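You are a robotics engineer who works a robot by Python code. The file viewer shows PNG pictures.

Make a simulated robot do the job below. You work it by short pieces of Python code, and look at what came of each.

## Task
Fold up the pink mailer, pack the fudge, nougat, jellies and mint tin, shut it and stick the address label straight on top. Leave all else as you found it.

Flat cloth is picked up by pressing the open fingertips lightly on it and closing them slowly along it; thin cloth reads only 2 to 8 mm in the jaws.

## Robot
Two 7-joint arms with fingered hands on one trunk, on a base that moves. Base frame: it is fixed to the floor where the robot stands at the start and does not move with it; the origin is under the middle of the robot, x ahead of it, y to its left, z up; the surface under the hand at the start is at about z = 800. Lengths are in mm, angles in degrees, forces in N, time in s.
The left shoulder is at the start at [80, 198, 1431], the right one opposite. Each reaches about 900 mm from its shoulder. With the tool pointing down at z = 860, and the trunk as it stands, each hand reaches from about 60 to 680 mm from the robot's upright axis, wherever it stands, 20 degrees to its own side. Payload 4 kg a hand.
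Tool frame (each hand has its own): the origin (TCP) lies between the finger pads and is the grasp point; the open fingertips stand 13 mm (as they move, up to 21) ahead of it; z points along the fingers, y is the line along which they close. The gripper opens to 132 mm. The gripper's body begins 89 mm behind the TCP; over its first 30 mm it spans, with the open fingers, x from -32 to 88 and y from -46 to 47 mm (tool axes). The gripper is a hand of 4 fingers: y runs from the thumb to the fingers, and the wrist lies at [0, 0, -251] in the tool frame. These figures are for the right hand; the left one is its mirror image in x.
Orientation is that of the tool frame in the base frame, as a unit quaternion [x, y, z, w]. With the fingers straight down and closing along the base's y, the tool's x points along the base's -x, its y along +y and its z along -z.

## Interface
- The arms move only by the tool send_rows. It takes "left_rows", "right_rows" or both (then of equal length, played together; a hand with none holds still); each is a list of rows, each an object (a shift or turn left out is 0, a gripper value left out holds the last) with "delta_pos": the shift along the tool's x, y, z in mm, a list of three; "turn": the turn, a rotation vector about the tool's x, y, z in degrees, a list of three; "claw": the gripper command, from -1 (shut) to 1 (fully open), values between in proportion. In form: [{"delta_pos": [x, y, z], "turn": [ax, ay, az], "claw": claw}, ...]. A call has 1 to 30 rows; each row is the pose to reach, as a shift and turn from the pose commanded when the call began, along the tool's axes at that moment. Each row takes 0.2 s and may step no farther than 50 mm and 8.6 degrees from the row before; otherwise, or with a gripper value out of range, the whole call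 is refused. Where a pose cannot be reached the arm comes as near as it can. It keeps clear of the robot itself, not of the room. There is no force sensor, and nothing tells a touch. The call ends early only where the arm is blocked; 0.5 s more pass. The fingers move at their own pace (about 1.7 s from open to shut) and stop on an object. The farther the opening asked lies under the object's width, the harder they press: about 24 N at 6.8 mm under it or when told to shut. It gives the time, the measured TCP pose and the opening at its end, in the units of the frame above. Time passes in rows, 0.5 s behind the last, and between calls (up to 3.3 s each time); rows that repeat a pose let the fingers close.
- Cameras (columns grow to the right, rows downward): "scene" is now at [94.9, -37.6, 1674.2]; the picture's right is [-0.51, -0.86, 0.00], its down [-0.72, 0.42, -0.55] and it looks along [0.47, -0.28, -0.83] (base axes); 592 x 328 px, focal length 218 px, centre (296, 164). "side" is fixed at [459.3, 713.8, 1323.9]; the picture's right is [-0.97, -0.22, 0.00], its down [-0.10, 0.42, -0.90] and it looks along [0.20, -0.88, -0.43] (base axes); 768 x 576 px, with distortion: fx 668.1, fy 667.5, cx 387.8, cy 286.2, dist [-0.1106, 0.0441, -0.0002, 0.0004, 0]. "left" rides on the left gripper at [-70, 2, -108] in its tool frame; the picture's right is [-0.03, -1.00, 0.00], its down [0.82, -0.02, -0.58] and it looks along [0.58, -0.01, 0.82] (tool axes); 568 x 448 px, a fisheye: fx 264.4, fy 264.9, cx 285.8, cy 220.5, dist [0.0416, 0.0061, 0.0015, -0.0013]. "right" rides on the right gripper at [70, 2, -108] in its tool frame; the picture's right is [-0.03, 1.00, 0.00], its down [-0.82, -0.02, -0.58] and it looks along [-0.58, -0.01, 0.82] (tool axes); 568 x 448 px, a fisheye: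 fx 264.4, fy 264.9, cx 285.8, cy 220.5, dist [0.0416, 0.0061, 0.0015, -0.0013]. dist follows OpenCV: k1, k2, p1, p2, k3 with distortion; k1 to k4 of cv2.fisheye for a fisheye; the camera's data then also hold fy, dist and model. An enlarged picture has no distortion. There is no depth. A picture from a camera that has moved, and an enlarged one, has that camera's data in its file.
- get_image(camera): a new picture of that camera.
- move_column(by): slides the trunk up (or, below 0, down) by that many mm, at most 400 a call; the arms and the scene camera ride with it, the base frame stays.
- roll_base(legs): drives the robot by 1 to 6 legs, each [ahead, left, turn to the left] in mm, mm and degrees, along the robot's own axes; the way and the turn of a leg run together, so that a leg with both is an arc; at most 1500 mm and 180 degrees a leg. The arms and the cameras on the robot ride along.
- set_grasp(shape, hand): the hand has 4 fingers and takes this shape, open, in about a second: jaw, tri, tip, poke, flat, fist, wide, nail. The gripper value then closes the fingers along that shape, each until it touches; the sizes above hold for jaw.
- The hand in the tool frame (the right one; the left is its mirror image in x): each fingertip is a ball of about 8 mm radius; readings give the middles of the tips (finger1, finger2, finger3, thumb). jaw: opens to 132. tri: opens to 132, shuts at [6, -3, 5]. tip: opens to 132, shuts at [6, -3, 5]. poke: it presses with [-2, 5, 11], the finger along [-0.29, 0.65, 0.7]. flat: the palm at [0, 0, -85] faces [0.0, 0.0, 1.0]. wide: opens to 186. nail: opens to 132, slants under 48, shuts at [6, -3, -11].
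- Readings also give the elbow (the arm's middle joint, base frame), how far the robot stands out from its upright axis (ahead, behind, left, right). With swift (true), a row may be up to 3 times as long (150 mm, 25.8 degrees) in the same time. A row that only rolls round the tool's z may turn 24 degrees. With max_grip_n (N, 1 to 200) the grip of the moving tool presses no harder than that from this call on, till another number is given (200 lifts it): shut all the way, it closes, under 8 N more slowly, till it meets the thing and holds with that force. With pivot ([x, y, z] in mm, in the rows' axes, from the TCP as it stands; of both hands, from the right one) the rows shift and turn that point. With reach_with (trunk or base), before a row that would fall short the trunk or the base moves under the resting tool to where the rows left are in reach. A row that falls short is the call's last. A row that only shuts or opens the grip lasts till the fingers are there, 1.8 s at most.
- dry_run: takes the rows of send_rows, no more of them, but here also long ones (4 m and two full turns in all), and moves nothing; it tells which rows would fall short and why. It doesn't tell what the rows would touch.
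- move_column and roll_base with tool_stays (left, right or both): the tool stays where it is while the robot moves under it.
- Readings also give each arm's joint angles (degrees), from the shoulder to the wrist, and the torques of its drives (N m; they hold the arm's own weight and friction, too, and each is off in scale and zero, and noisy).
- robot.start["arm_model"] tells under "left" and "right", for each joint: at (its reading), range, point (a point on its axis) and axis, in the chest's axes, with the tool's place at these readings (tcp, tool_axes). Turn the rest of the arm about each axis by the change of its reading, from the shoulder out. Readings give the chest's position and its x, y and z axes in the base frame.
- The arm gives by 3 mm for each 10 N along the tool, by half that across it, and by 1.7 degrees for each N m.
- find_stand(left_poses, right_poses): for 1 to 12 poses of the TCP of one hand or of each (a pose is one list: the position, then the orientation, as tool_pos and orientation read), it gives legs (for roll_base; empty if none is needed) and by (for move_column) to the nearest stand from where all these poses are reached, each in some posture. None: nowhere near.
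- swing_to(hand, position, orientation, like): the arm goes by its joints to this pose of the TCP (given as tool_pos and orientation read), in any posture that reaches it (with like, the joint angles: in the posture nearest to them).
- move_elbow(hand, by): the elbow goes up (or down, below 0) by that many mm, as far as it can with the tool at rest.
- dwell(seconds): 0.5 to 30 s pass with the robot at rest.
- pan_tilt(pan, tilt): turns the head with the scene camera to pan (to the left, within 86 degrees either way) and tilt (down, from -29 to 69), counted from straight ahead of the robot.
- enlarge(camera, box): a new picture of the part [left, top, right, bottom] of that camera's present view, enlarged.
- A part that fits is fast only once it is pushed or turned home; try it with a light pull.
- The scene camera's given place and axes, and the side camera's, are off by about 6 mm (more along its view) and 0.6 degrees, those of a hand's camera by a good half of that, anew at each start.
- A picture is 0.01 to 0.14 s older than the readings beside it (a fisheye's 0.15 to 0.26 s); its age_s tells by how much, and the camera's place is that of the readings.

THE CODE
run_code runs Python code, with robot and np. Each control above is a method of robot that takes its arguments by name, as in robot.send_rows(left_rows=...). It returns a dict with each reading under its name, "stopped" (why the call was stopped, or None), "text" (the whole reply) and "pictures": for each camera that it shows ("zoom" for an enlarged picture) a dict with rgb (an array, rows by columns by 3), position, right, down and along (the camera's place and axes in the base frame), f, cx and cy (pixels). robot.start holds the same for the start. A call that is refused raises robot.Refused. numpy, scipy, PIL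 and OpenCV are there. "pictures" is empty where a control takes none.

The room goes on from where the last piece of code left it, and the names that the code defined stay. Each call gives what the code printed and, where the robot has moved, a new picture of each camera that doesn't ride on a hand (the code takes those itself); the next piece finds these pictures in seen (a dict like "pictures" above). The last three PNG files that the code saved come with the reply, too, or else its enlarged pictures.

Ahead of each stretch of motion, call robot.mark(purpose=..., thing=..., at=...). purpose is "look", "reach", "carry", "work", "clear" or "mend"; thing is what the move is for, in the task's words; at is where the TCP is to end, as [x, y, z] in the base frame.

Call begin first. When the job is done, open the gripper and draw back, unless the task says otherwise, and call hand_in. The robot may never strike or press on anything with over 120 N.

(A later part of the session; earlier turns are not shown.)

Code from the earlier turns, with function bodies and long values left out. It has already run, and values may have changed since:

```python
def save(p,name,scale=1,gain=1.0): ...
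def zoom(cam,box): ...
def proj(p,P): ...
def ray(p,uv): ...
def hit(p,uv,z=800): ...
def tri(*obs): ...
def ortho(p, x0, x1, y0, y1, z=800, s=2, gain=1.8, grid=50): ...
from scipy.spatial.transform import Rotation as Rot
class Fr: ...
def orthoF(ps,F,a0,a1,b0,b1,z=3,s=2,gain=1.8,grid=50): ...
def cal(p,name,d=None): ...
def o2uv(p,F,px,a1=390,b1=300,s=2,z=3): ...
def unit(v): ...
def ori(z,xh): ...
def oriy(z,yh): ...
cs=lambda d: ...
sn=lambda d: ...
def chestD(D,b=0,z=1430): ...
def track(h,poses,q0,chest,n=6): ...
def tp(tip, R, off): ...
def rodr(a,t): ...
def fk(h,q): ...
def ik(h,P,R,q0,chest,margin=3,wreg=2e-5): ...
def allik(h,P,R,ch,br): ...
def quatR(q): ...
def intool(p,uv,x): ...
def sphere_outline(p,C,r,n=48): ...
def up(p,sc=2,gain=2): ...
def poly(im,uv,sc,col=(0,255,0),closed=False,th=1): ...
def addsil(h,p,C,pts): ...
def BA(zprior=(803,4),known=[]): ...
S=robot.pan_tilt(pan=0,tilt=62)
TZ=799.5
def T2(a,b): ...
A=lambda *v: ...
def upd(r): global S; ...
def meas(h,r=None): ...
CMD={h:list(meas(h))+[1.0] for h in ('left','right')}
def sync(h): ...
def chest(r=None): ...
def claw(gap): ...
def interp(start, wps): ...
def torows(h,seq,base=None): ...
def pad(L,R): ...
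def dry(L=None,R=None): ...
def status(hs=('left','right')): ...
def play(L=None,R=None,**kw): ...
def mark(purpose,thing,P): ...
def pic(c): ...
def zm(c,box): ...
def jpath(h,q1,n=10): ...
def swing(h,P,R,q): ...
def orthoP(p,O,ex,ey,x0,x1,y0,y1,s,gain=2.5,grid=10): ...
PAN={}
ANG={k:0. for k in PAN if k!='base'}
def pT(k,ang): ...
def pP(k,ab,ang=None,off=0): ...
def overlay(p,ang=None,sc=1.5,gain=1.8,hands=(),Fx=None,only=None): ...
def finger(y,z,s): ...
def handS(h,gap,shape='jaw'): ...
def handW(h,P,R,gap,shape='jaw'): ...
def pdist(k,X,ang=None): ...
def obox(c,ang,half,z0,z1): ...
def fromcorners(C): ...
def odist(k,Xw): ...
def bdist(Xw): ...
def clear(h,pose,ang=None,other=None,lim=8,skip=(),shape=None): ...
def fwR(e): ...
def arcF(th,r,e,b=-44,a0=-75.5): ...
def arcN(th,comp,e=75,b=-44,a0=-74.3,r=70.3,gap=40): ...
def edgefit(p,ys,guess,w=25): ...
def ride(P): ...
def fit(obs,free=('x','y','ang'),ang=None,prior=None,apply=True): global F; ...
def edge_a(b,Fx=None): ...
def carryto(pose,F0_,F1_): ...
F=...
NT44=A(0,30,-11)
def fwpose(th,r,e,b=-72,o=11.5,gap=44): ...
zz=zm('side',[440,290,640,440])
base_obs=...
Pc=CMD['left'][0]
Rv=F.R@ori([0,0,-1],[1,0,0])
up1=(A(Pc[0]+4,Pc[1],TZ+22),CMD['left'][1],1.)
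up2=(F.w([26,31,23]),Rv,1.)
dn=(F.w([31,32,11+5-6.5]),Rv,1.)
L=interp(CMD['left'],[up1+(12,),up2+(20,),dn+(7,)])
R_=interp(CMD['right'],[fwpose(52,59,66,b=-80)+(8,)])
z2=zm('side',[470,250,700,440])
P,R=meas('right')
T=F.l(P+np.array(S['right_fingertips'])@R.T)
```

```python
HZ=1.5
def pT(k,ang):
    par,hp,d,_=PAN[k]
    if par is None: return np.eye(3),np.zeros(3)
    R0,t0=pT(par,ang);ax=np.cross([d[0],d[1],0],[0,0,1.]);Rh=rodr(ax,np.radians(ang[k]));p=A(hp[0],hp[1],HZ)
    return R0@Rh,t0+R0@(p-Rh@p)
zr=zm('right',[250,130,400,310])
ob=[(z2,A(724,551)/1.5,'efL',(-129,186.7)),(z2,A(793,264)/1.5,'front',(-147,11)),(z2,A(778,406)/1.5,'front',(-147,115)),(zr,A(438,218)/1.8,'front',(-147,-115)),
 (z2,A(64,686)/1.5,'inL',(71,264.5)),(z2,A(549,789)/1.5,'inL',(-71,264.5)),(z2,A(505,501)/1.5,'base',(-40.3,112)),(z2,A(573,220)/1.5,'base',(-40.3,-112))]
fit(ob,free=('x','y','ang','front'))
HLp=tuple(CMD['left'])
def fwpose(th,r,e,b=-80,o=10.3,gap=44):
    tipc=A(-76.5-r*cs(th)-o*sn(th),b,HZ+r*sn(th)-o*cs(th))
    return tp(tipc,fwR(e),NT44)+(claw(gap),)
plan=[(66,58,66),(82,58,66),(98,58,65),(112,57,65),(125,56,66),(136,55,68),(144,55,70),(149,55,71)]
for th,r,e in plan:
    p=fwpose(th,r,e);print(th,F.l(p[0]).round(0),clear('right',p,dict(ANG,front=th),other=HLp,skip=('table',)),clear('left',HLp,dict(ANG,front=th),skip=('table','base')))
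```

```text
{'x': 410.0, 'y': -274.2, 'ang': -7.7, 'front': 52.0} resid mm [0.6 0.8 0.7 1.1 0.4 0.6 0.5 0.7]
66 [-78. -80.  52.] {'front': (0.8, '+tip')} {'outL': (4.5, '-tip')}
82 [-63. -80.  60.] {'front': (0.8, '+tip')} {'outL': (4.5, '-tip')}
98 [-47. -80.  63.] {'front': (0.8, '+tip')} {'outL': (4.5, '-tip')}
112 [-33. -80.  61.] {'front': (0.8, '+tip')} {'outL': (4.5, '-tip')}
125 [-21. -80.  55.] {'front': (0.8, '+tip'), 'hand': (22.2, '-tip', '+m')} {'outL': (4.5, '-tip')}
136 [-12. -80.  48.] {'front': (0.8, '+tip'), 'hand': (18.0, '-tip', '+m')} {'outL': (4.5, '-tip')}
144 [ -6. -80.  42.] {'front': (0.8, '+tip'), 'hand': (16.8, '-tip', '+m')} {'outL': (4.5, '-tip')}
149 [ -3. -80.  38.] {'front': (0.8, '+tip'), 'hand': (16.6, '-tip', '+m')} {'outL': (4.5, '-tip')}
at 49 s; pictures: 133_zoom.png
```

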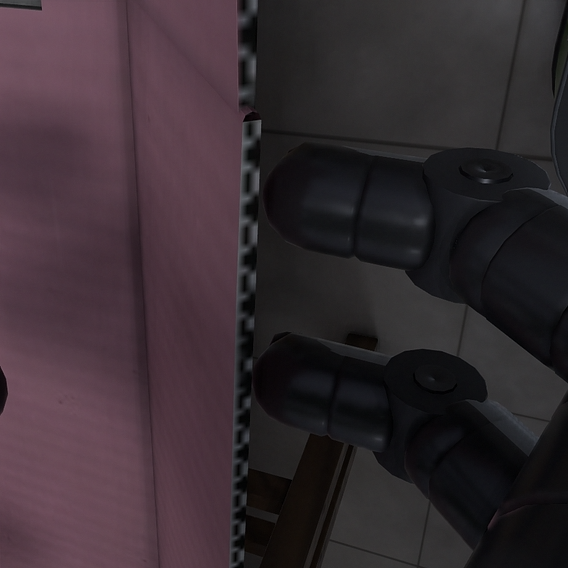

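```python
plan[-1]=(150,55,71)
seq=interp(CMD['right'],[fwpose(*q)+(22,) for q in plan])
mark('work','pink mailer front wall',seq[-1][0])
play(None,seq);status(('right',))
z1=zm('side',[470,250,700,440]);save(overlay(z1,dict(ANG,front=147)),'a.png')
back=interp(CMD['right'],[fwpose(*q)+(22,) for q in [(136,56,69),(120,57,67),(104,58,66),(88,58,66),(74,58,66)]])
mark('clear','pink mailer front wall',back[-1][0])
play(None,back);status(('right',))
z2=zm('side',[470,250,700,440]);save(overlay(z2,dict(ANG,front=88)),'b.png')
save(pic('right'),'c.png',2,1.8)
```

```text
NOTE ["right joints allow a turn about the tool's z of: [300.0, -40.0]"]
right tcp [ -2.  -80.3  42.2] err [ 0.1 -0.3  4.9] rot err [-0.2  0.1  0.3] gap 43.1 q [-25.1, -35.6, 51.5, 71.4, 15.6, -83.5, -129.3]
    tips [[-32.9, -98.5, 45.2], [-34.2, -62.7, 43.7], [22.8, -61.7, 62.2], [22.9, -98.0, 61.7]] 
    tool [[18.1, 28.4, -12.8], [-17.8, 29.9, -11.9], [-18.4, -30.0, -10.9], [17.9, -29.7, -10.4]] tq [0.93, 6.65, 7.41, 3.89, -0.79, 0.77, 0.12]
clock 50.7 chest [-10.5, -223.4, 1416.6]
NOTE ["right joints allow a turn about the tool's z of: [290.0, -50.0]"]
right tcp [-70.1 -79.7  56.4] err [ 0.4  0.3 -0.2] rot err [-0.1 -0.2  0.4] gap 42.9 q [-36.0, -51.3, 51.8, 85.1, 6.8, -78.2, -118.3]
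    tips [[-101.9, -97.8, 54.6], [-100.8, -61.5, 53.4], [-47.3, -61.1, 78.6], [-47.1, -97.4, 78.1]] 
    tool [[17.8, 29.9, -11.4], [-18.5, 29.1, -9.8], [-18.4, -30.0, -10.9], [17.9, -29.7, -10.4]] tq [0.65, 1.44, 6.28, 4.44, -0.21, 0.08, -0.05]
clock 52.3 chest [-10.1, -224.0, 1416.7]
at 52 s; pictures: scene, side, a.png, b.png, c.png
```

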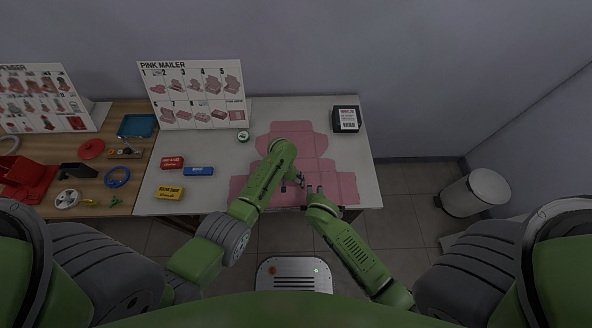

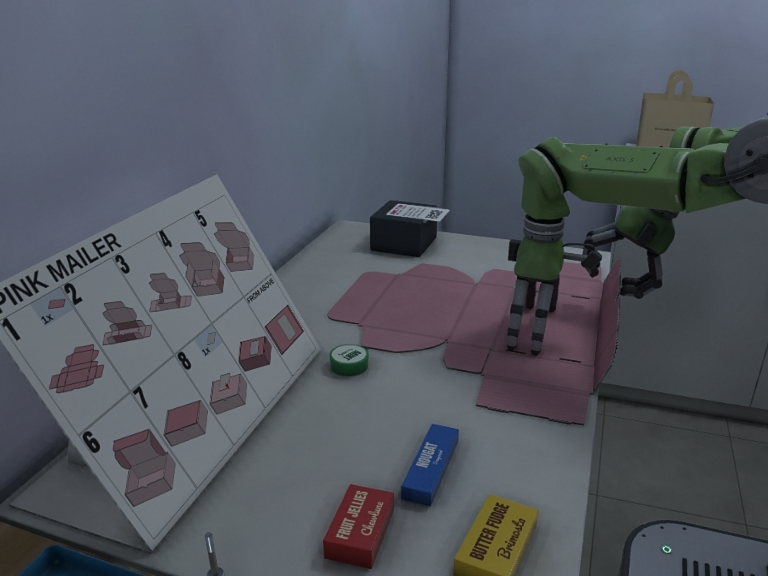

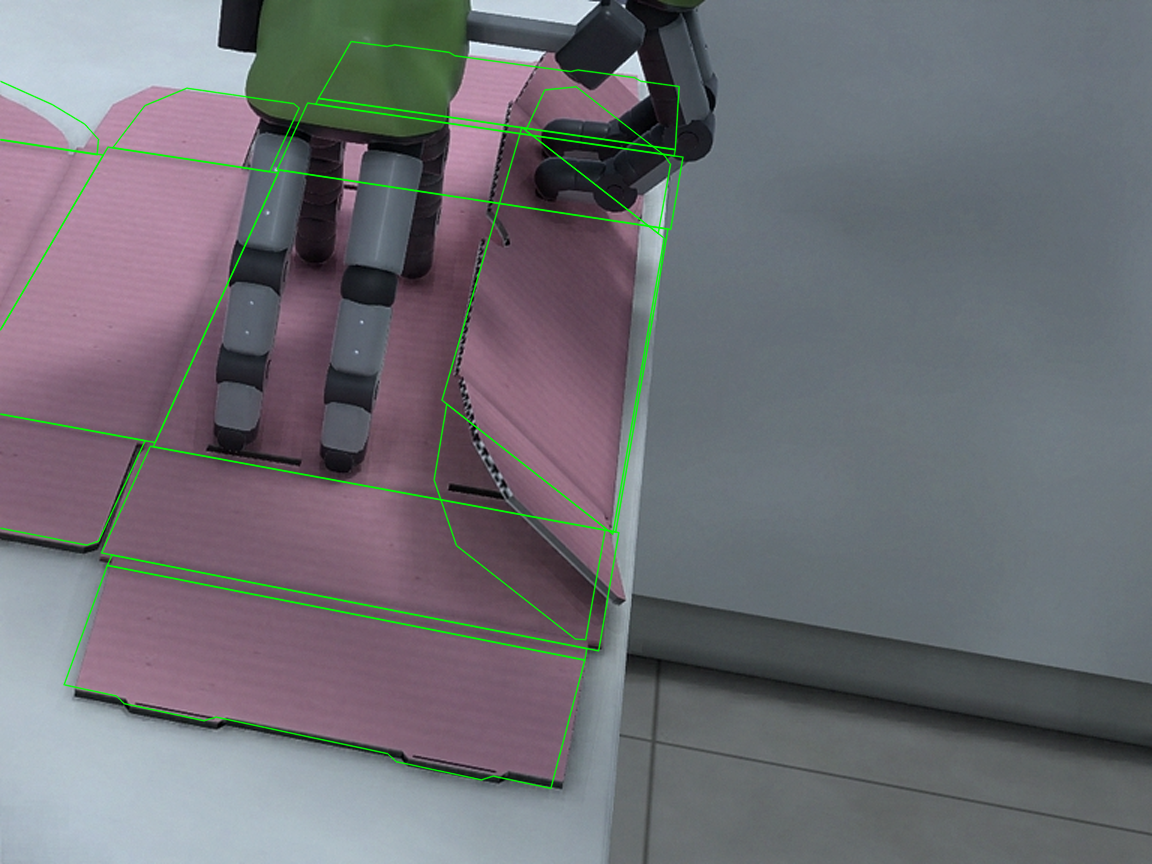

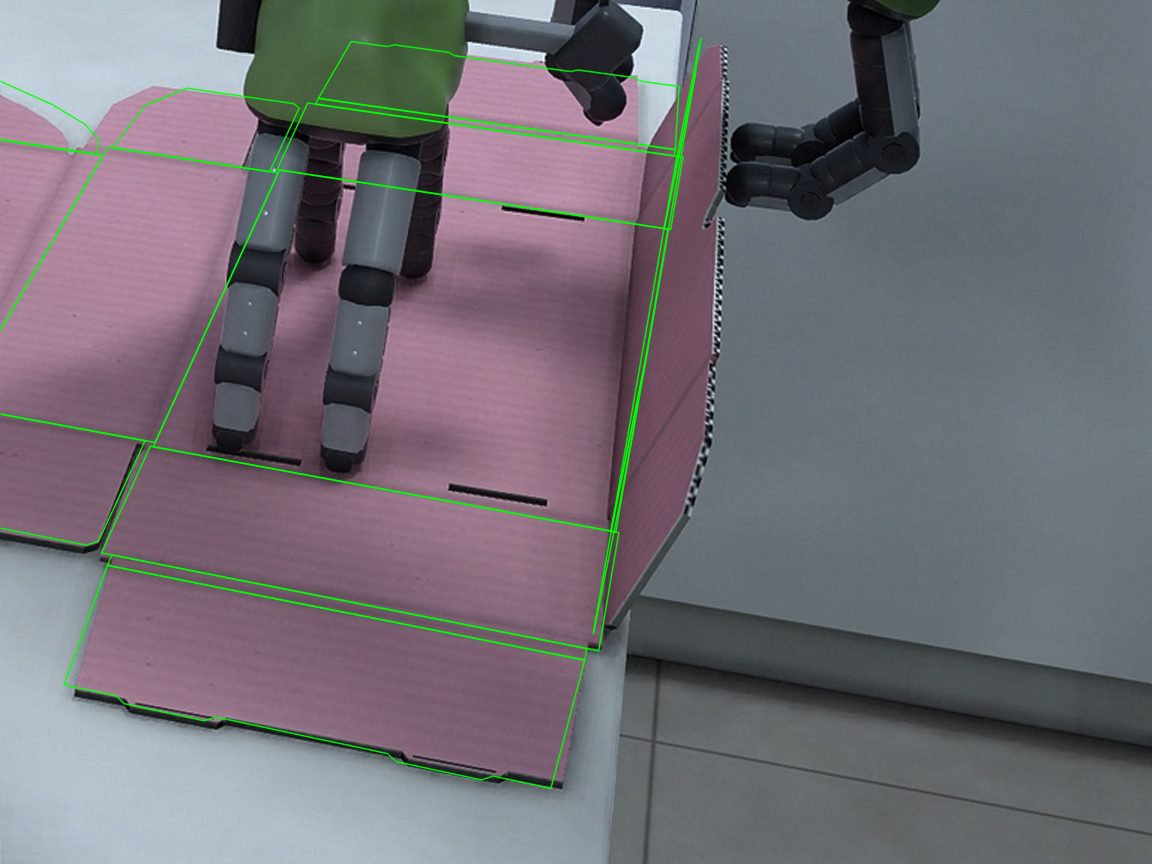

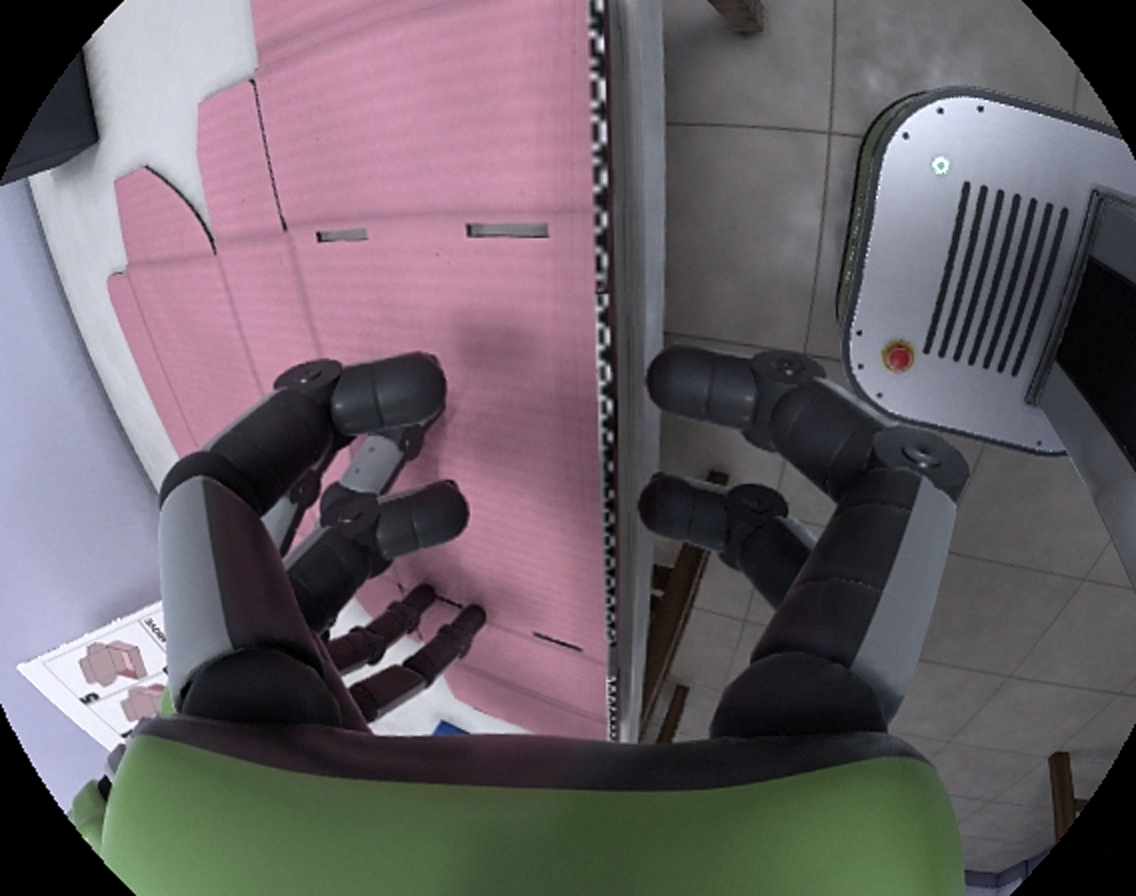

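```python
ob=[(z2,A(74,692)/1.5,'inL',(71,264.5)),(z2,A(562,784)/1.5,'inL',(-71,264.5)),(z2,A(498,495)/1.5,'base',(-40.3,112)),(z2,A(543,213)/1.5,'base',(-40.3,-112)),(z2,A(254,455)/1.5,'base',(40.3,112)),(z2,A(638,77)/1.5,'inR',(-71,-264.5))]
fit(ob)
fit([(z1,A(505,493)/1.5,'efL',(-129,186.7)),(z1,A(481,240)/1.5,'front',(-147,11)),(z1,A(457,372)/1.5,'front',(-147,115)),(z1,A(619,601)/1.5,'efL',(-81,185))],free=('front','efL'),ang=dict(ANG,front=140))
save(overlay(z1),'a.png')
fit([(z2,A(686,513)/1.5,'efL',(-129,186.7)),(z2,A(717,219)/1.5,'front',(-147,11)),(z2,A(711,356)/1.5,'front',(-147,115)),(z2,A(606,627)/1.5,'efL',(-81,185))],free=('front','efL'),ang=dict(ANG,front=80))
save(overlay(z2),'b.png')
save(zm('side',[570,320,650,405]),'c.png',1.5,2.5)
print([round(edge_a(b),1) for b in (-250,-75,0,250)])
```

```text
{'x': 416.9, 'y': -276.3, 'ang': -5.5} resid mm [0.7 0.8 0.6 0.3 0.5 0.3]
{'front': 138.9, 'efL': -11.9} resid mm [3.  0.8 1.9 1.5]
{'front': 69.9, 'efL': -1.6} resid mm [1.3 0.4 0.2 0.7]
[np.float64(-87.0), np.float64(-86.2), np.float64(-85.8), np.float64(-84.6)]
at 52 s; pictures: a.png, b.png, c.png
```

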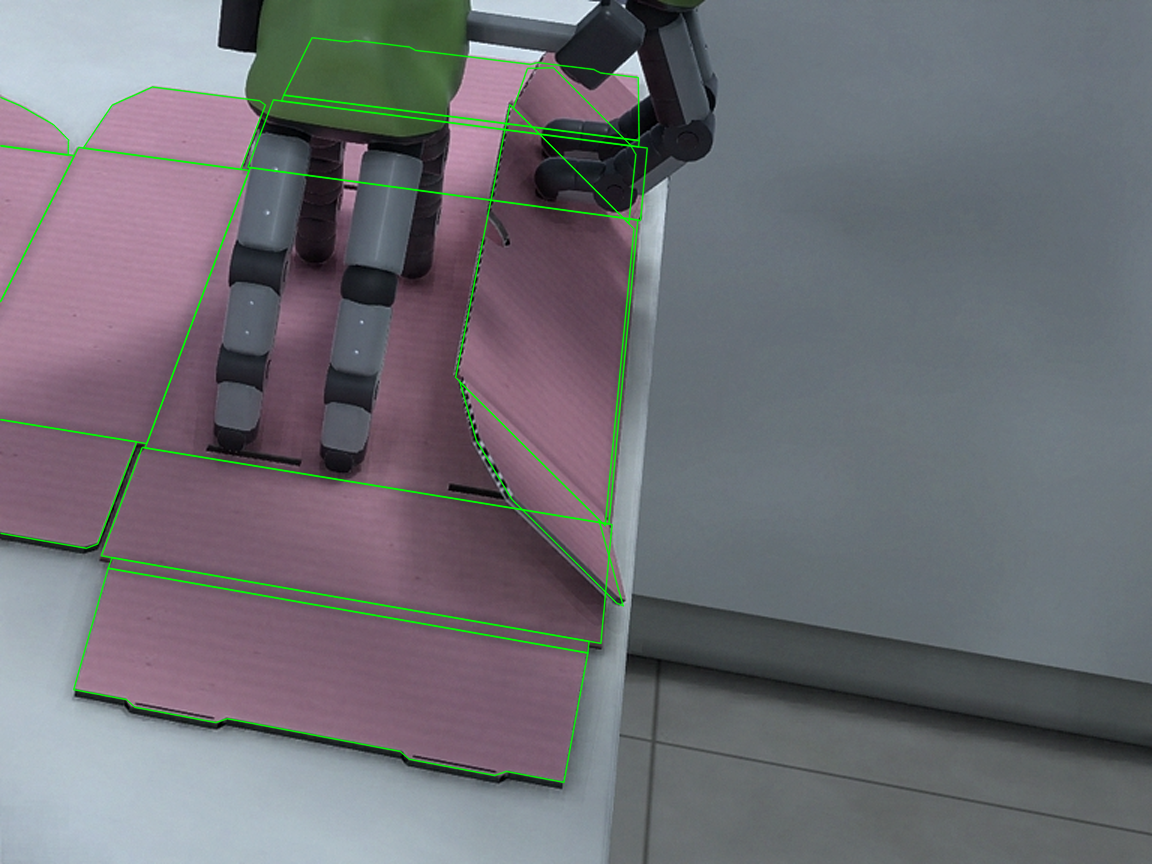

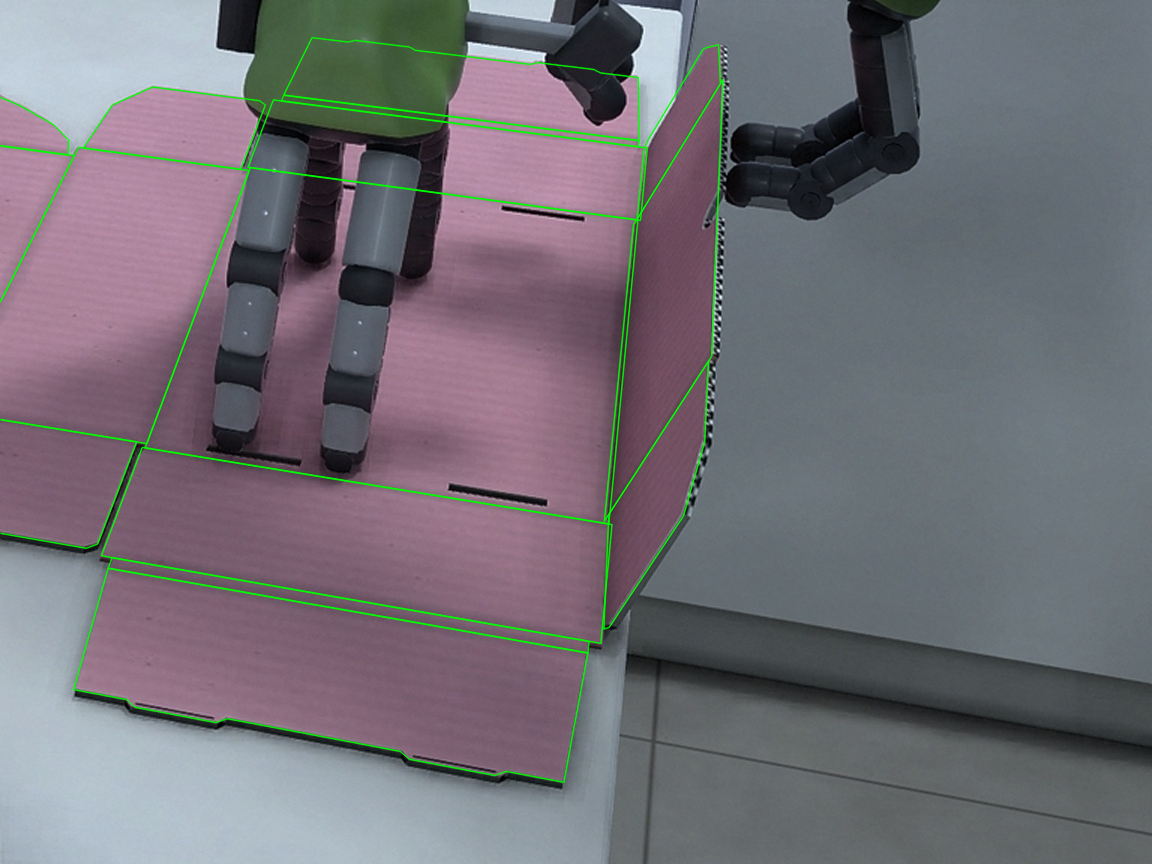

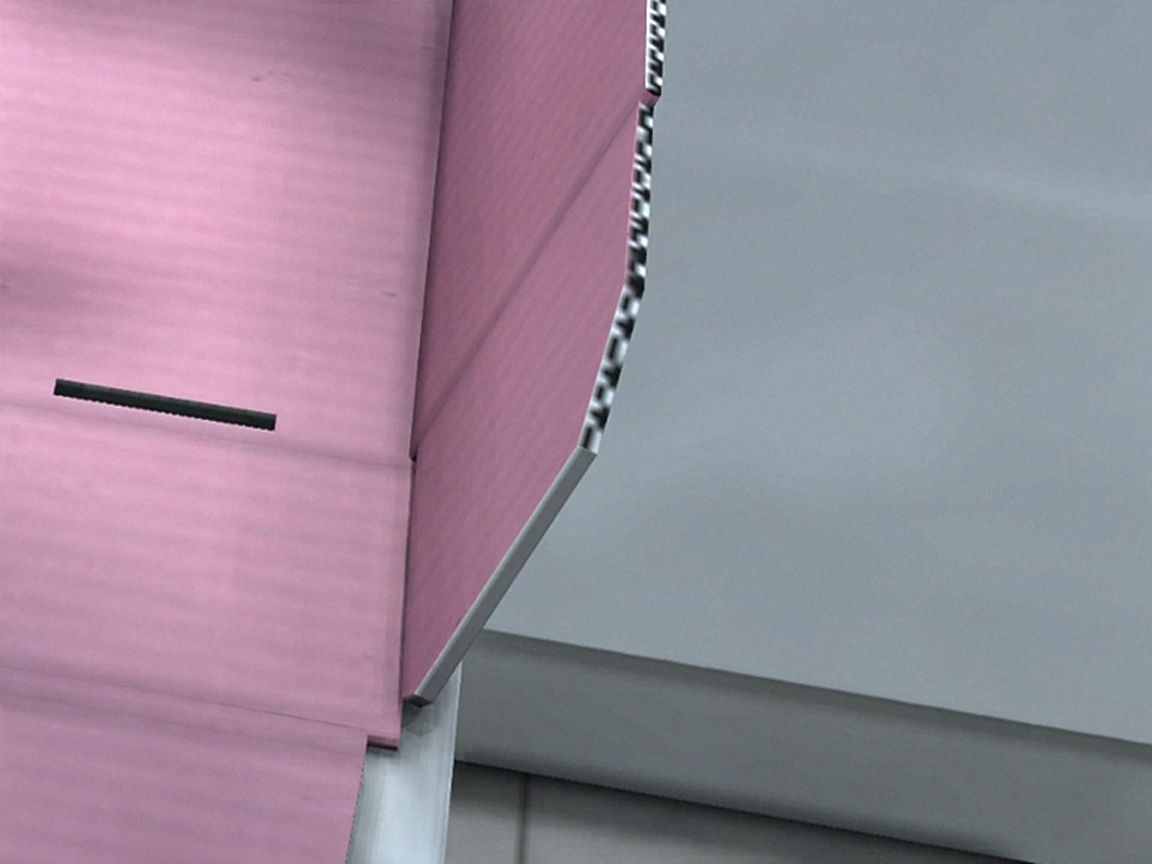

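```python
ANG['efL']=0.
Pc=CMD['left'][0];HLp=(Pc+A(0,0,-1.5),CMD['left'][1],1.)
status(('left',))
plan=[(84,58,66),(102,58,65),(119,57,66),(134,56,68),(146,55,70),(156,55,72),(163,55,73),(168,55,74)]
for th,r,e in plan[3:]:
    p=fwpose(th,r,e,b=-76,o=11);print(th,F.l(p[0]).round(0),clear('right',p,dict(ANG,front=th-6),other=HLp,skip=('table',)),clear('left',HLp,dict(ANG,front=th),skip=('table','base')))
seq=interp(CMD['right'],[fwpose(*q,b=-76,o=11)+(24,) for q in plan])
mark('work','pink mailer front wall',seq[-1][0])
play([HLp],seq);status()
z1=zm('side',[470,250,700,440]);save(overlay(z1,dict(ANG,front=162,efL=-30,efR=-30)),'a.png')
save(overlay(pic('right'),dict(ANG,front=162,efL=-30,efR=-30),sc=2),'b.png')
```

```text
left tcp [25.7 31.1 14. ] err [ 2.2 -0.6  4.5] rot err [ 0.  -0.2  0. ] gap 131.1 q [-23.5, -8.4, 47.3, 43.3, 30.1, -98.4, -37.3]
    tips [[4.0, -41.3, 9.6], [39.8, -43.9, 7.8], [47.6, 104.1, 8.6], [10.6, 105.5, 8.6]] 
    tool [[-18.2, 73.4, 4.3], [17.6, 74.3, 6.2], [18.3, -73.9, 5.5], [-18.8, -73.5, 5.3]] tq [-1.02, 4.7, 9.43, 2.66, 0.19, -0.18, 0.0]
clock 52.3 chest [-10.1, -224.0, 1416.7]
134 [-14. -76.  50.] {'front': (-4.4, '+tip'), 'hand': (17.5, '-tip', '+m')} {'outL': (3.5, '-tip')}
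146 [ -5. -76.  41.] {'front': (-4.3, '+tip'), 'hand': (16.0, '-d', '+m')} {'outL': (3.5, '-tip')}
156 [  1. -76.  33.] {'front': (-4.3, '+tip'), 'hand': (10.8, '-d', '+m')} {'front': (5.1, '+m'), 'outL': (3.5, '-tip')}
163 [  5. -76.  26.] {'front': (-4.3, '+tip'), 'hand': (8.1, '-d', '+m')} {'front': (2.7, '+d'), 'outL': (3.5, '-tip')}
168 [  7. -76.  21.] {'front': (-4.3, '+tip'), 'hand': (5.7, '-tip', '+m')} {'front': (1.5, '+d'), 'outL': (3.5, '-tip')}
NOTE ["left joints allow a turn about the tool's z of: [130.0, -210.0]", "right joints allow a turn about the tool's z of: [310.0, -40.0]"]
left tcp [24.1 30.9 15.4] err [ 0.5 -0.8  7.4] rot err [-0.2 -0.6  0.1] gap 131.5 q [-23.4, -8.3, 47.0, 43.2, 29.9, -97.9, -37.4]
    tips [[2.9, -40.7, 9.3], [38.3, -44.2, 9.6], [45.8, 103.8, 9.8], [10.0, 105.6, 10.2]] 
    tool [[-17.9, 72.5, 6.2], [17.6, 74.3, 6.2], [18.3, -73.9, 5.5], [-17.6, -74.0, 4.8]] tq [-2.3, 3.64, 8.1, 2.44, 0.73, -0.57, -0.05]
right tcp [  5.4 -73.1  34.1] err [-1.5  2.9 12.7] rot err [-0.1  0.6  0.4] gap 43.3 q [-22.9, -28.9, 50.8, 64.7, 19.4, -86.0, -133.6]
    tips [[-25.5, -91.1, 40.2], [-25.8, -55.8, 41.0], [31.3, -54.5, 52.5], [31.4, -90.8, 52.0]] 
    tool [[17.8, 28.3, -14.1], [-17.5, 28.2, -14.9], [-18.4, -30.0, -10.9], [17.9, -29.7, -10.4]] tq [1.12, 5.38, 3.77, 0.96, -0.6, 1.79, 0.23]
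clock 54.3 chest [-14.2, -222.6, 1416.7]
at 54 s; pictures: scene, side, a.png, b.png
```

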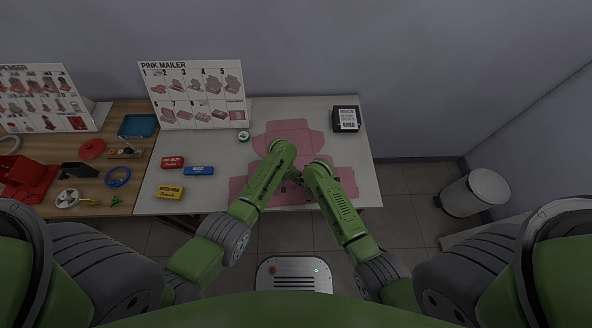

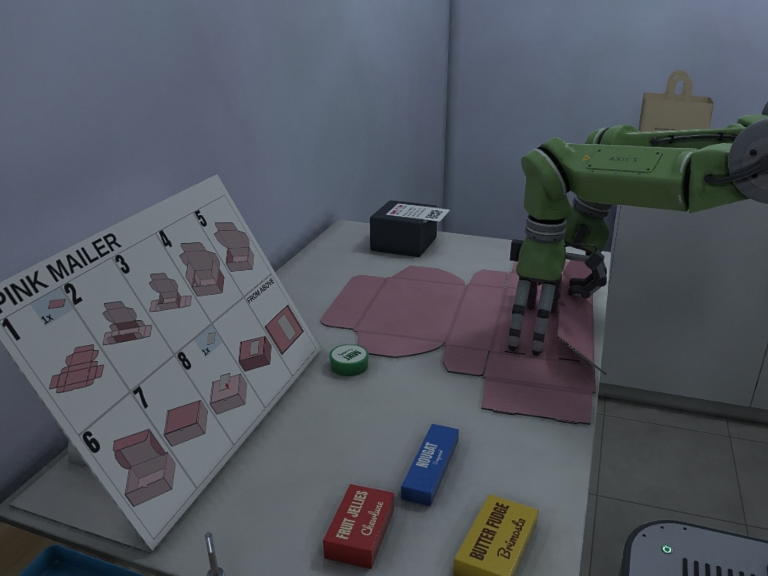

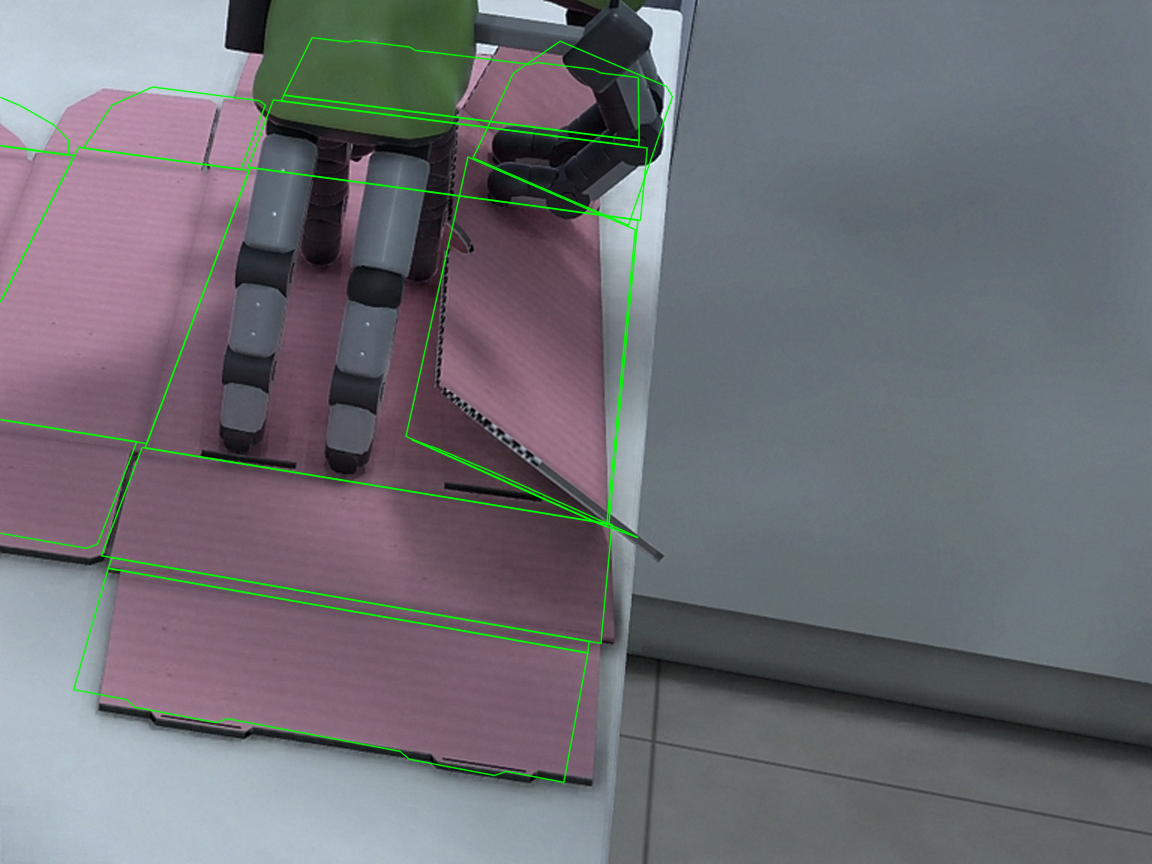

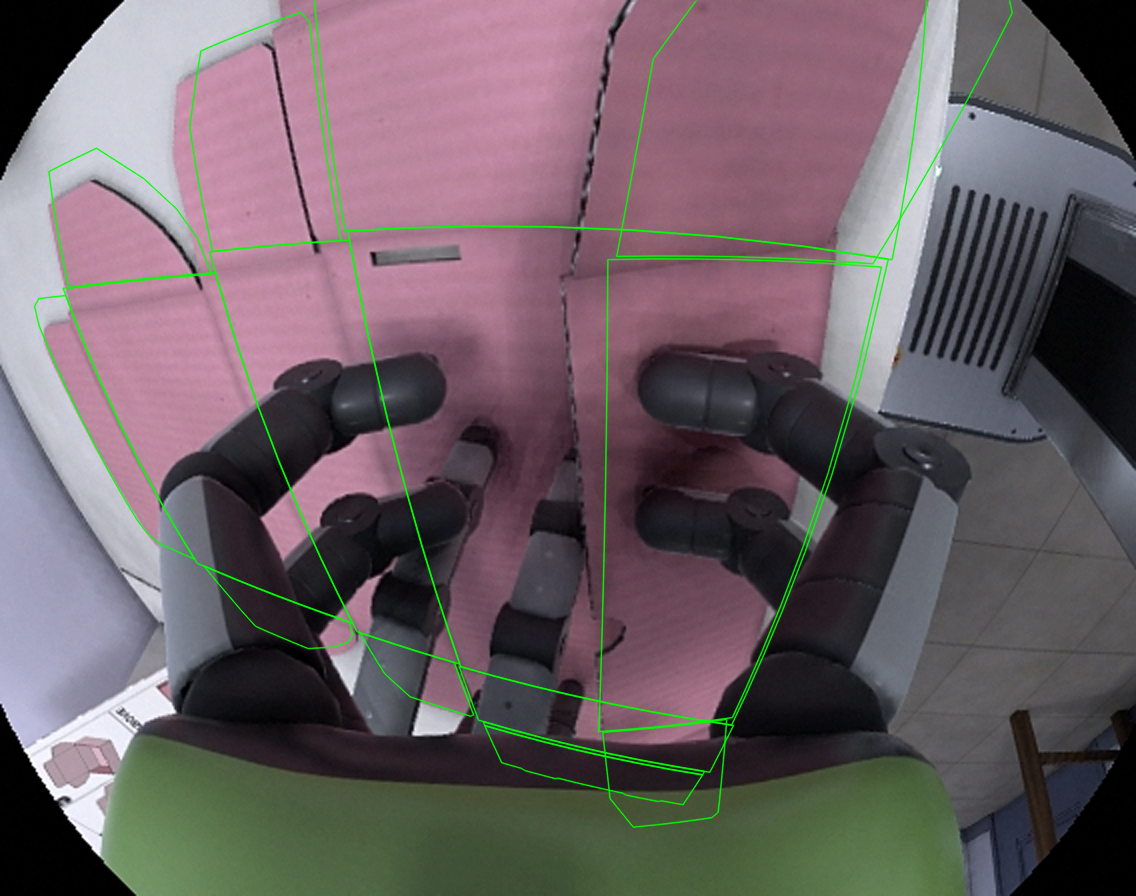

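```python
pr=pic('right')
ob=[(z1,A(98,707)/1.5,'inL',(71,264.5)),(z1,A(593,782)/1.5,'inL',(-71,264.5)),(z1,A(249,459)/1.5,'base',(40.3,112)),(pr,A(416,256)/2,'base',(40.3,-112))]
fit(ob)
fit([(z1,A(435,385)/1.5,'front',(-147,115)),(pr,A(561,277)/2,'front',(-147,-115)),(z1,A(659,557)/1.5,'efL',(-81,185))],free=('front','efL'),ang=dict(ANG,front=146,efL=-30))
HLp=(CMD['left'][0]+A(0,0,2),CMD['left'][1],1.)
back=interp(CMD['right'],[fwpose(*q,b=-76,o=11)+(24,) for q in [(142,55,72),(124,56,69),(106,57,67),(88,58,66),(70,58,66)]])
mark('clear','pink mailer front wall',back[-1][0])
play([HLp],back);status()
z2=zm('side',[470,250,700,440]);save(overlay(z2,dict(ANG,front=76,efL=0)),'a.png')
```

```text
{'x': 423.6, 'y': -276.0, 'ang': -2.3} resid mm [1.2 0.4 1.  0.8]
{'front': 145.6, 'efL': -25.0} resid mm [2.6 1.6 1.4]
NOTE ["left joints allow a turn about the tool's z of: [140.0, -210.0]", "right joints allow a turn about the tool's z of: [300.0, -40.0]"]
left tcp [19.5 28.9 15.2] err [ 1.  -0.8  5.2] rot err [ 0.   0.  -0.1] gap 131.3 q [-23.6, -8.9, 47.6, 43.6, 30.1, -98.6, -37.2]
    tips [[-6.3, -42.4, 10.2], [28.9, -46.2, 9.8], [45.5, 101.0, 9.7], [8.7, 104.1, 10.1]] 
    tool [[-18.1, 73.6, 5.0], [17.3, 73.7, 5.4], [18.2, -74.4, 5.5], [-18.7, -73.6, 5.1]] tq [-0.59, 6.17, 9.9, 2.74, 0.25, -0.13, 0.04]
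right tcp [-73.7 -75.8  52.3] err [ 1.1  0.2 -2.1] rot err [ 0.  -0.3  0.3] gap 42.6 q [-30.8, -49.1, 51.1, 83.5, 9.9, -75.3, -130.7]
    tips [[-104.9, -94.0, 49.1], [-106.0, -57.9, 50.7], [-51.0, -57.2, 74.6], [-50.8, -93.5, 74.0]] 
    tool [[18.1, 29.8, -9.9], [-18.0, 30.0, -11.8], [-18.4, -30.0, -10.9], [17.9, -29.7, -10.4]] tq [0.37, 1.32, 6.38, 4.57, -0.15, 0.21, 0.0]
clock 56.5 chest [-8.4, -224.1, 1416.5]
at 57 s; pictures: scene, side, a.png
```

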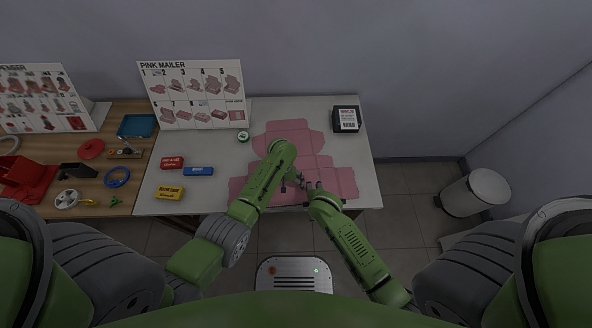

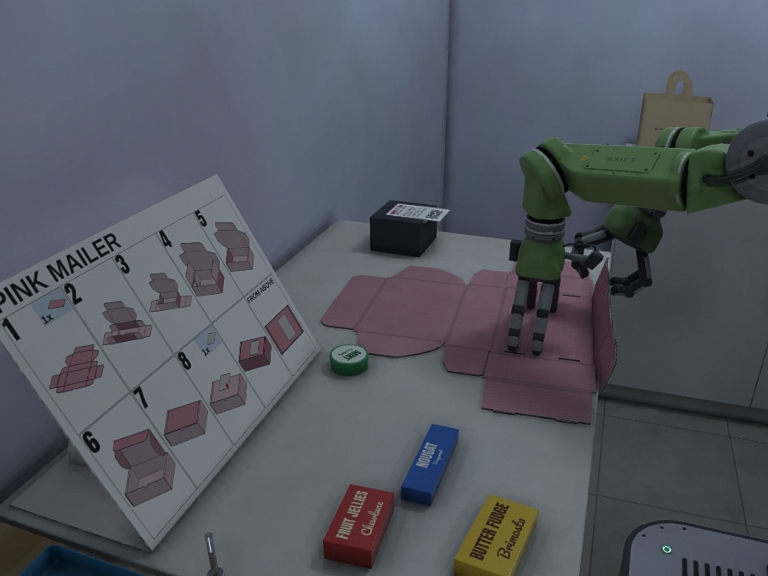

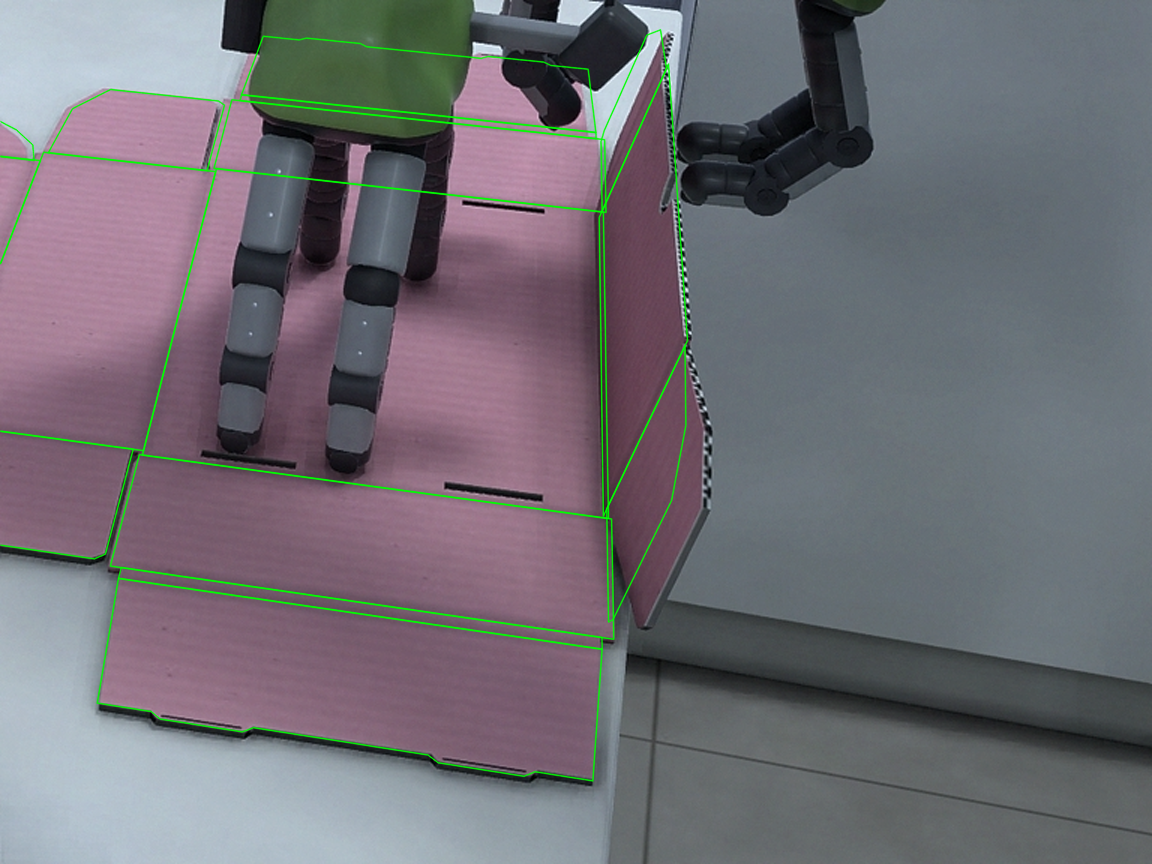

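```python
ANG.update(front=76.,efL=-9.,efR=-9.,tilt=0.)
def pT(k,ang):
    par,hp,d,_=PAN[k]
    if par is None:
        Rt=rodr(A(0,-1,0),np.radians(ang.get('tilt',0)));p=A(ang.get('piv',-77.5),0,0);return Rt,p-Rt@p
    R0,t0=pT(par,ang);ax=np.cross([d[0],d[1],0],[0,0,1.]);Rh=rodr(ax,np.radians(ang[k]));p=A(hp[0],hp[1],HZ)
    return R0@Rh,t0+R0@(p-Rh@p)
def stradR(rho,e,yaw=0):
    z=A(0,-cs(e),-sn(e));upv=A(0,-sn(e),cs(e));x=cs(rho)*A(1,0,0)+sn(rho)*upv
    return Rot.from_euler('z',yaw,degrees=True).as_matrix()@ori(z,x)
THB=A(-18,-40,5)
def lever(th,e=75,b=-72,r=52,o=9.5):
    return tp([-76.5-r*cs(th)+o*sn(th),b,1.5+r*sn(th)+o*cs(th)],fwR(e),[0,-74,5])+(1.,)
def holdR(e=65,a=-42,b=-20,h=5): return tp([a,b,h],fwR(e),[0,-74,5])+(1.,)
for dz in (0,-80,-120):
    ch=chest();ch=(ch[0]+A(0,0,dz),ch[1]);print('dz',dz)
    for nm,h,p in [('ins','left',tp([172,98,13],stradR(0,18,10),THB)),('pre','left',tp([150,215,35],stradR(0,22,12),THB)),('mid','left',tp([85,98,95],stradR(65,18),THB)),('end','left',tp([15,95,72],stradR(112,15),THB)),('up','left',tp([40,120,110],stradR(0,65),[0,0,5])),('lev','right',lever(28)),('hold','right',holdR())]:
        q,ep,er=ik(h,p[0],p[1],S[h+'_joint angles'],ch);print('  ',nm,q.round(0),round(ep),round(er))
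```

```text
dz 0
   ins [  17.   46.  -12.   19.  101.  -90. -100.] 30 5
   pre [  30.   48.  -12.   19.   96. -102.  -95.] 17 3
   mid [  20.    2.   30.   42.  111. -123. -133.] 0 0
   end [  27.    8.  -12.   79.  119. -137. -169.] 24 3
   up [   6.  -23.   63.   54.   63. -115.  -51.] 0 0
   lev [ -45.  -60.   50.   88.   12.  -79. -115.] 0 0
   hold [ -49.  -41.   42.   73.   -2.  -67. -109.] 0 0
dz -80
   ins [  17.   40.    1.   21.  104. -100.  -87.] 0 0
   pre [  30.   29.   19.   22.  103. -115.  -75.] 0 0
   mid [  20.   -8.   44.   51.  118. -130. -115.] 0 0
   end [  26.  -18.   36.   61.  122. -137. -166.] 0 0
   up [   6.  -29.   80.   52.   71. -127.  -40.] 0 0
   lev [ -45.  -63.   49.  105.   20.  -96. -110.] 0 0
   hold [ -49.  -50.   52.   84.    5.  -81. -109.] 0 0
dz -120
   ins [  17.   25.   21.   26.  105. -105.  -74.] 0 0
   pre [  30.   21.   32.   25.  106. -120.  -65.] 0 0
   mid [  20.  -11.   51.   54.  122. -134. -107.] 0 0
   end [  26.  -22.   42.   67.  127. -140. -157.] 0 0
   up [   6.  -31.   89.   48.   74. -132.  -36.] 0 0
   lev [ -45.  -63.   49.  113.   24. -106. -107.] 0 0
   hold [ -49.  -54.   57.   88.    8.  -88. -108.] 0 0
at 57 s; pictures: none, as the robot has not moved
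```

```python
mark('reach','pink mailer back wall',CMD['left'][0])
r=upd(robot.move_column(by=-100,tool_stays='both'));print(r['stopped'])
status()
```

```text
None
left tcp [19.5 29.  15.3] err [ 1.  -0.7  5.3] rot err [ 0.   0.  -0.1] gap 131.5 q [-23.5, -12.7, 52.7, 52.7, 37.1, -113.1, -30.2]
    tips [[-6.3, -42.3, 10.3], [29.3, -46.5, 9.2], [45.5, 101.3, 10.3], [9.8, 104.5, 10.2]] 
    tool [[-18.1, 73.6, 5.0], [17.7, 74.0, 6.1], [18.2, -74.6, 5.0], [-17.6, -74.1, 5.1]] tq [-0.12, 5.87, 11.7, 3.76, 0.02, -0.09, 0.01]
right tcp [-74.  -75.6  52.2] err [ 0.8  0.4 -2.2] rot err [ 0.  -0.3  0.3] gap 42.6 q [-30.6, -51.3, 52.7, 94.7, 15.5, -88.4, -128.1]
    tips [[-105.2, -93.9, 49.0], [-106.3, -57.8, 50.6], [-51.3, -57.0, 74.5], [-51.1, -93.3, 73.9]] 
    tool [[18.1, 29.8, -9.9], [-18.0, 30.0, -11.8], [-18.4, -30.0, -10.9], [17.9, -29.7, -10.4]] tq [0.35, 1.39, 6.46, 4.66, -0.21, 0.2, 0.01]
clock 59.9 chest [-8.5, -224.5, 1356.7]
at 60 s; pictures: scene, side
```

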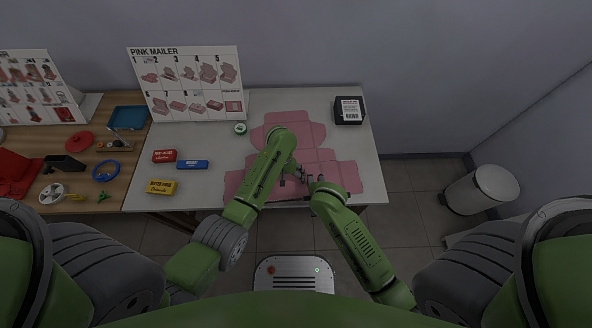

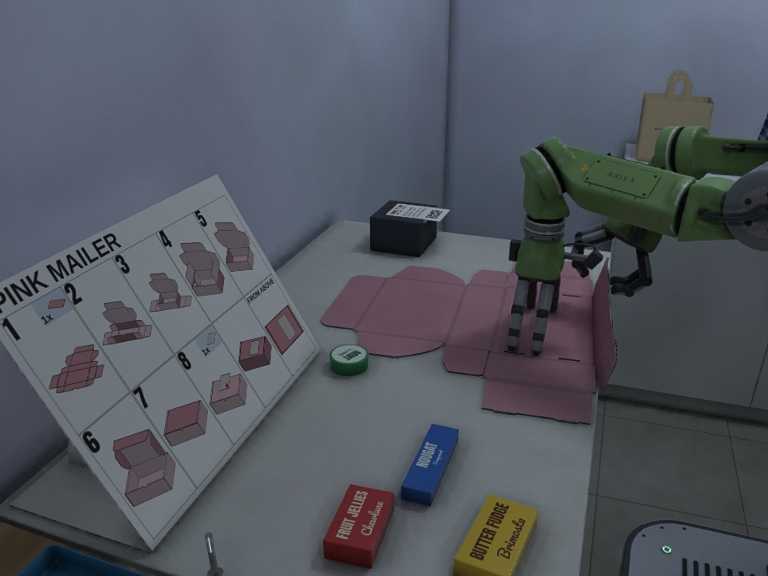

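```python
import re,ast
print([l for l in r['text'].split('\n') if not l.startswith(('left_','right_'))])
def cmdoff(h):
    t=robot.dry_run(**{h+'_rows':[dict(delta_pos=[0,0,0],turn=[0,0,0])]})['text']
    T=np.array(ast.literal_eval(re.search(r'\(base frame\): (\[\[.*\]\])',t).group(1)))
    d=(T-(CMD[h][0]+np.array(S[h+'_fingertips'])@CMD[h][1].T)).mean(0);print(h,'true aim - my aim',(F.R.T@d).round(1));return d
for h in CMD: cmdoff(h)
ch=chest()
for nm,h,p in [('ins','left',tp([172,98,13],stradR(0,18,10),THB)),('ins','left',tp([172,98,13],stradR(0,18,15),THB)),('pre','left',tp([150,215,35],stradR(0,22,15),THB)),('end','left',tp([15,95,72],stradR(100,18),THB))]:
    q,ep,er=ik(h,p[0],p[1],S[h+'_joint angles'],ch);print('  ',nm,q.round(0),round(ep),round(er))
```

```text
['clock: 59.9', 'right hand out of reach, approached as far as the arm can: row 1', 'trunk travel left (down, up): [-767.0, 73.0]', 'robot x, y, heading: [-10.6, -221.3, -7.5]', 'stands out: [512.0, 275.0, 286.0, 344.0]', 'chest position: [-8.5, -224.5, 1356.7]', 'chest axes: [[0.9914, -0.1307, -0.0004], [0.1307, 0.9914, 0.0005], [0.0003, -0.0005, 1.0]]', 'head pan, tilt: [0.1, 61.9]']
left true aim - my aim [ 1.3 -0.7  5.6]
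right true aim - my aim [ 1.1 -0.3 -1.2]
   ins [ 17.  49. -12.  19. 103. -97. -94.] 6 1
   ins [ 18.  36.   2.  23. 104. -95. -89.] 0 0
   pre [  30.   29.   14.   25.  102. -111.  -78.] 0 0
   end [  25.  -17.   34.   63.  118. -134. -156.] 0 0
at 60 s; pictures: scene, side
```

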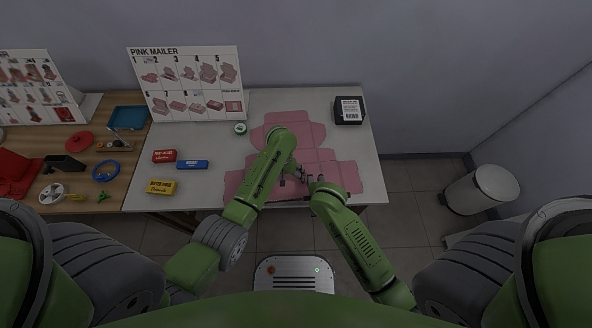

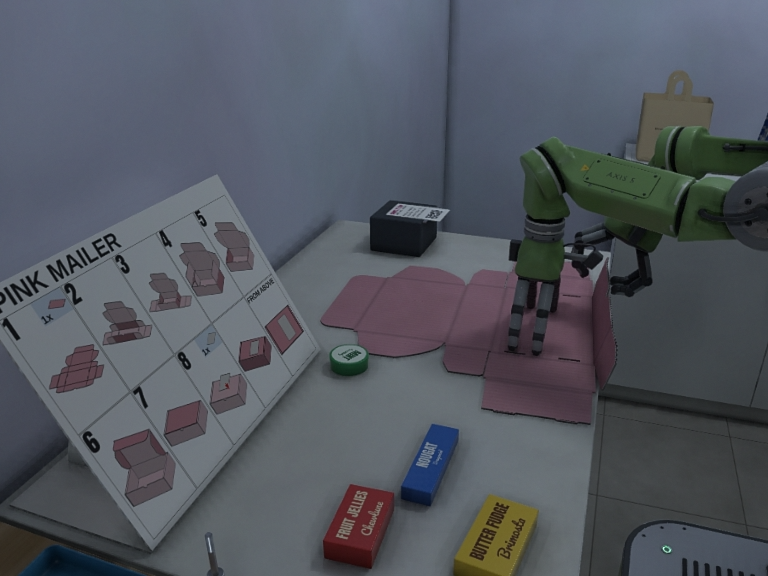

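```python
def fixcmd(hs=('left','right')):
    for h in hs: CMD[h][0]=CMD[h][0]+cmdoff(h)
fixcmd()
for e in (75,85):
    seq=interp(CMD['right'],[lever(th,e)+(20,) for th in (74,60,45,35,26)])
    print(e);dry(None,seq)
dry(None,interp(CMD['right'],[holdR()+(20,)]))
Lw=[tp([25,45,70],stradR(0,85),[0,0,5])+(.6,30),tp([80,130,110],stradR(0,55,8),[0,0,5])+(0.,35),tp([150,215,40],stradR(0,22,15),THB)+(claw(64),35),tp([172,98,13],stradR(0,18,15),THB)+(claw(64),35)]
dry(interp(CMD['left'],Lw),None)
```

```text
left true aim - my aim [ 1.3 -0.7  5.6]
right true aim - my aim [ 1.1 -0.3 -1.2]
75
every row is in reach
right fingertips at the last pose, as now bent (base frame): [[197.0, -357.0, 820.0], [198.0, -321.0, 821.0], [256.0, -323.0, 836.0], [255.0, -359.0, 835.0]]
85
every row is in reach
right fingertips at the last pose, as now bent (base frame): [[196.0, -357.0, 838.0], [197.0, -321.0, 839.0], [257.0, -323.0, 844.0], [256.0, -359.0, 843.0]]
every row is in reach
right fingertips at the last pose, as now bent (base frame): [[279.0, -308.0, 774.0], [280.0, -272.0, 775.0], [335.0, -274.0, 801.0], [334.0, -310.0, 800.0]]
every row is in reach
left fingertips at the last pose, as now bent (base frame): [[607.0, -219.0, 921.0], [642.0, -213.0, 921.0], [633.0, -167.0, 780.0], [597.0, -175.0, 780.0]]
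at 60 s; pictures: scene, side
```

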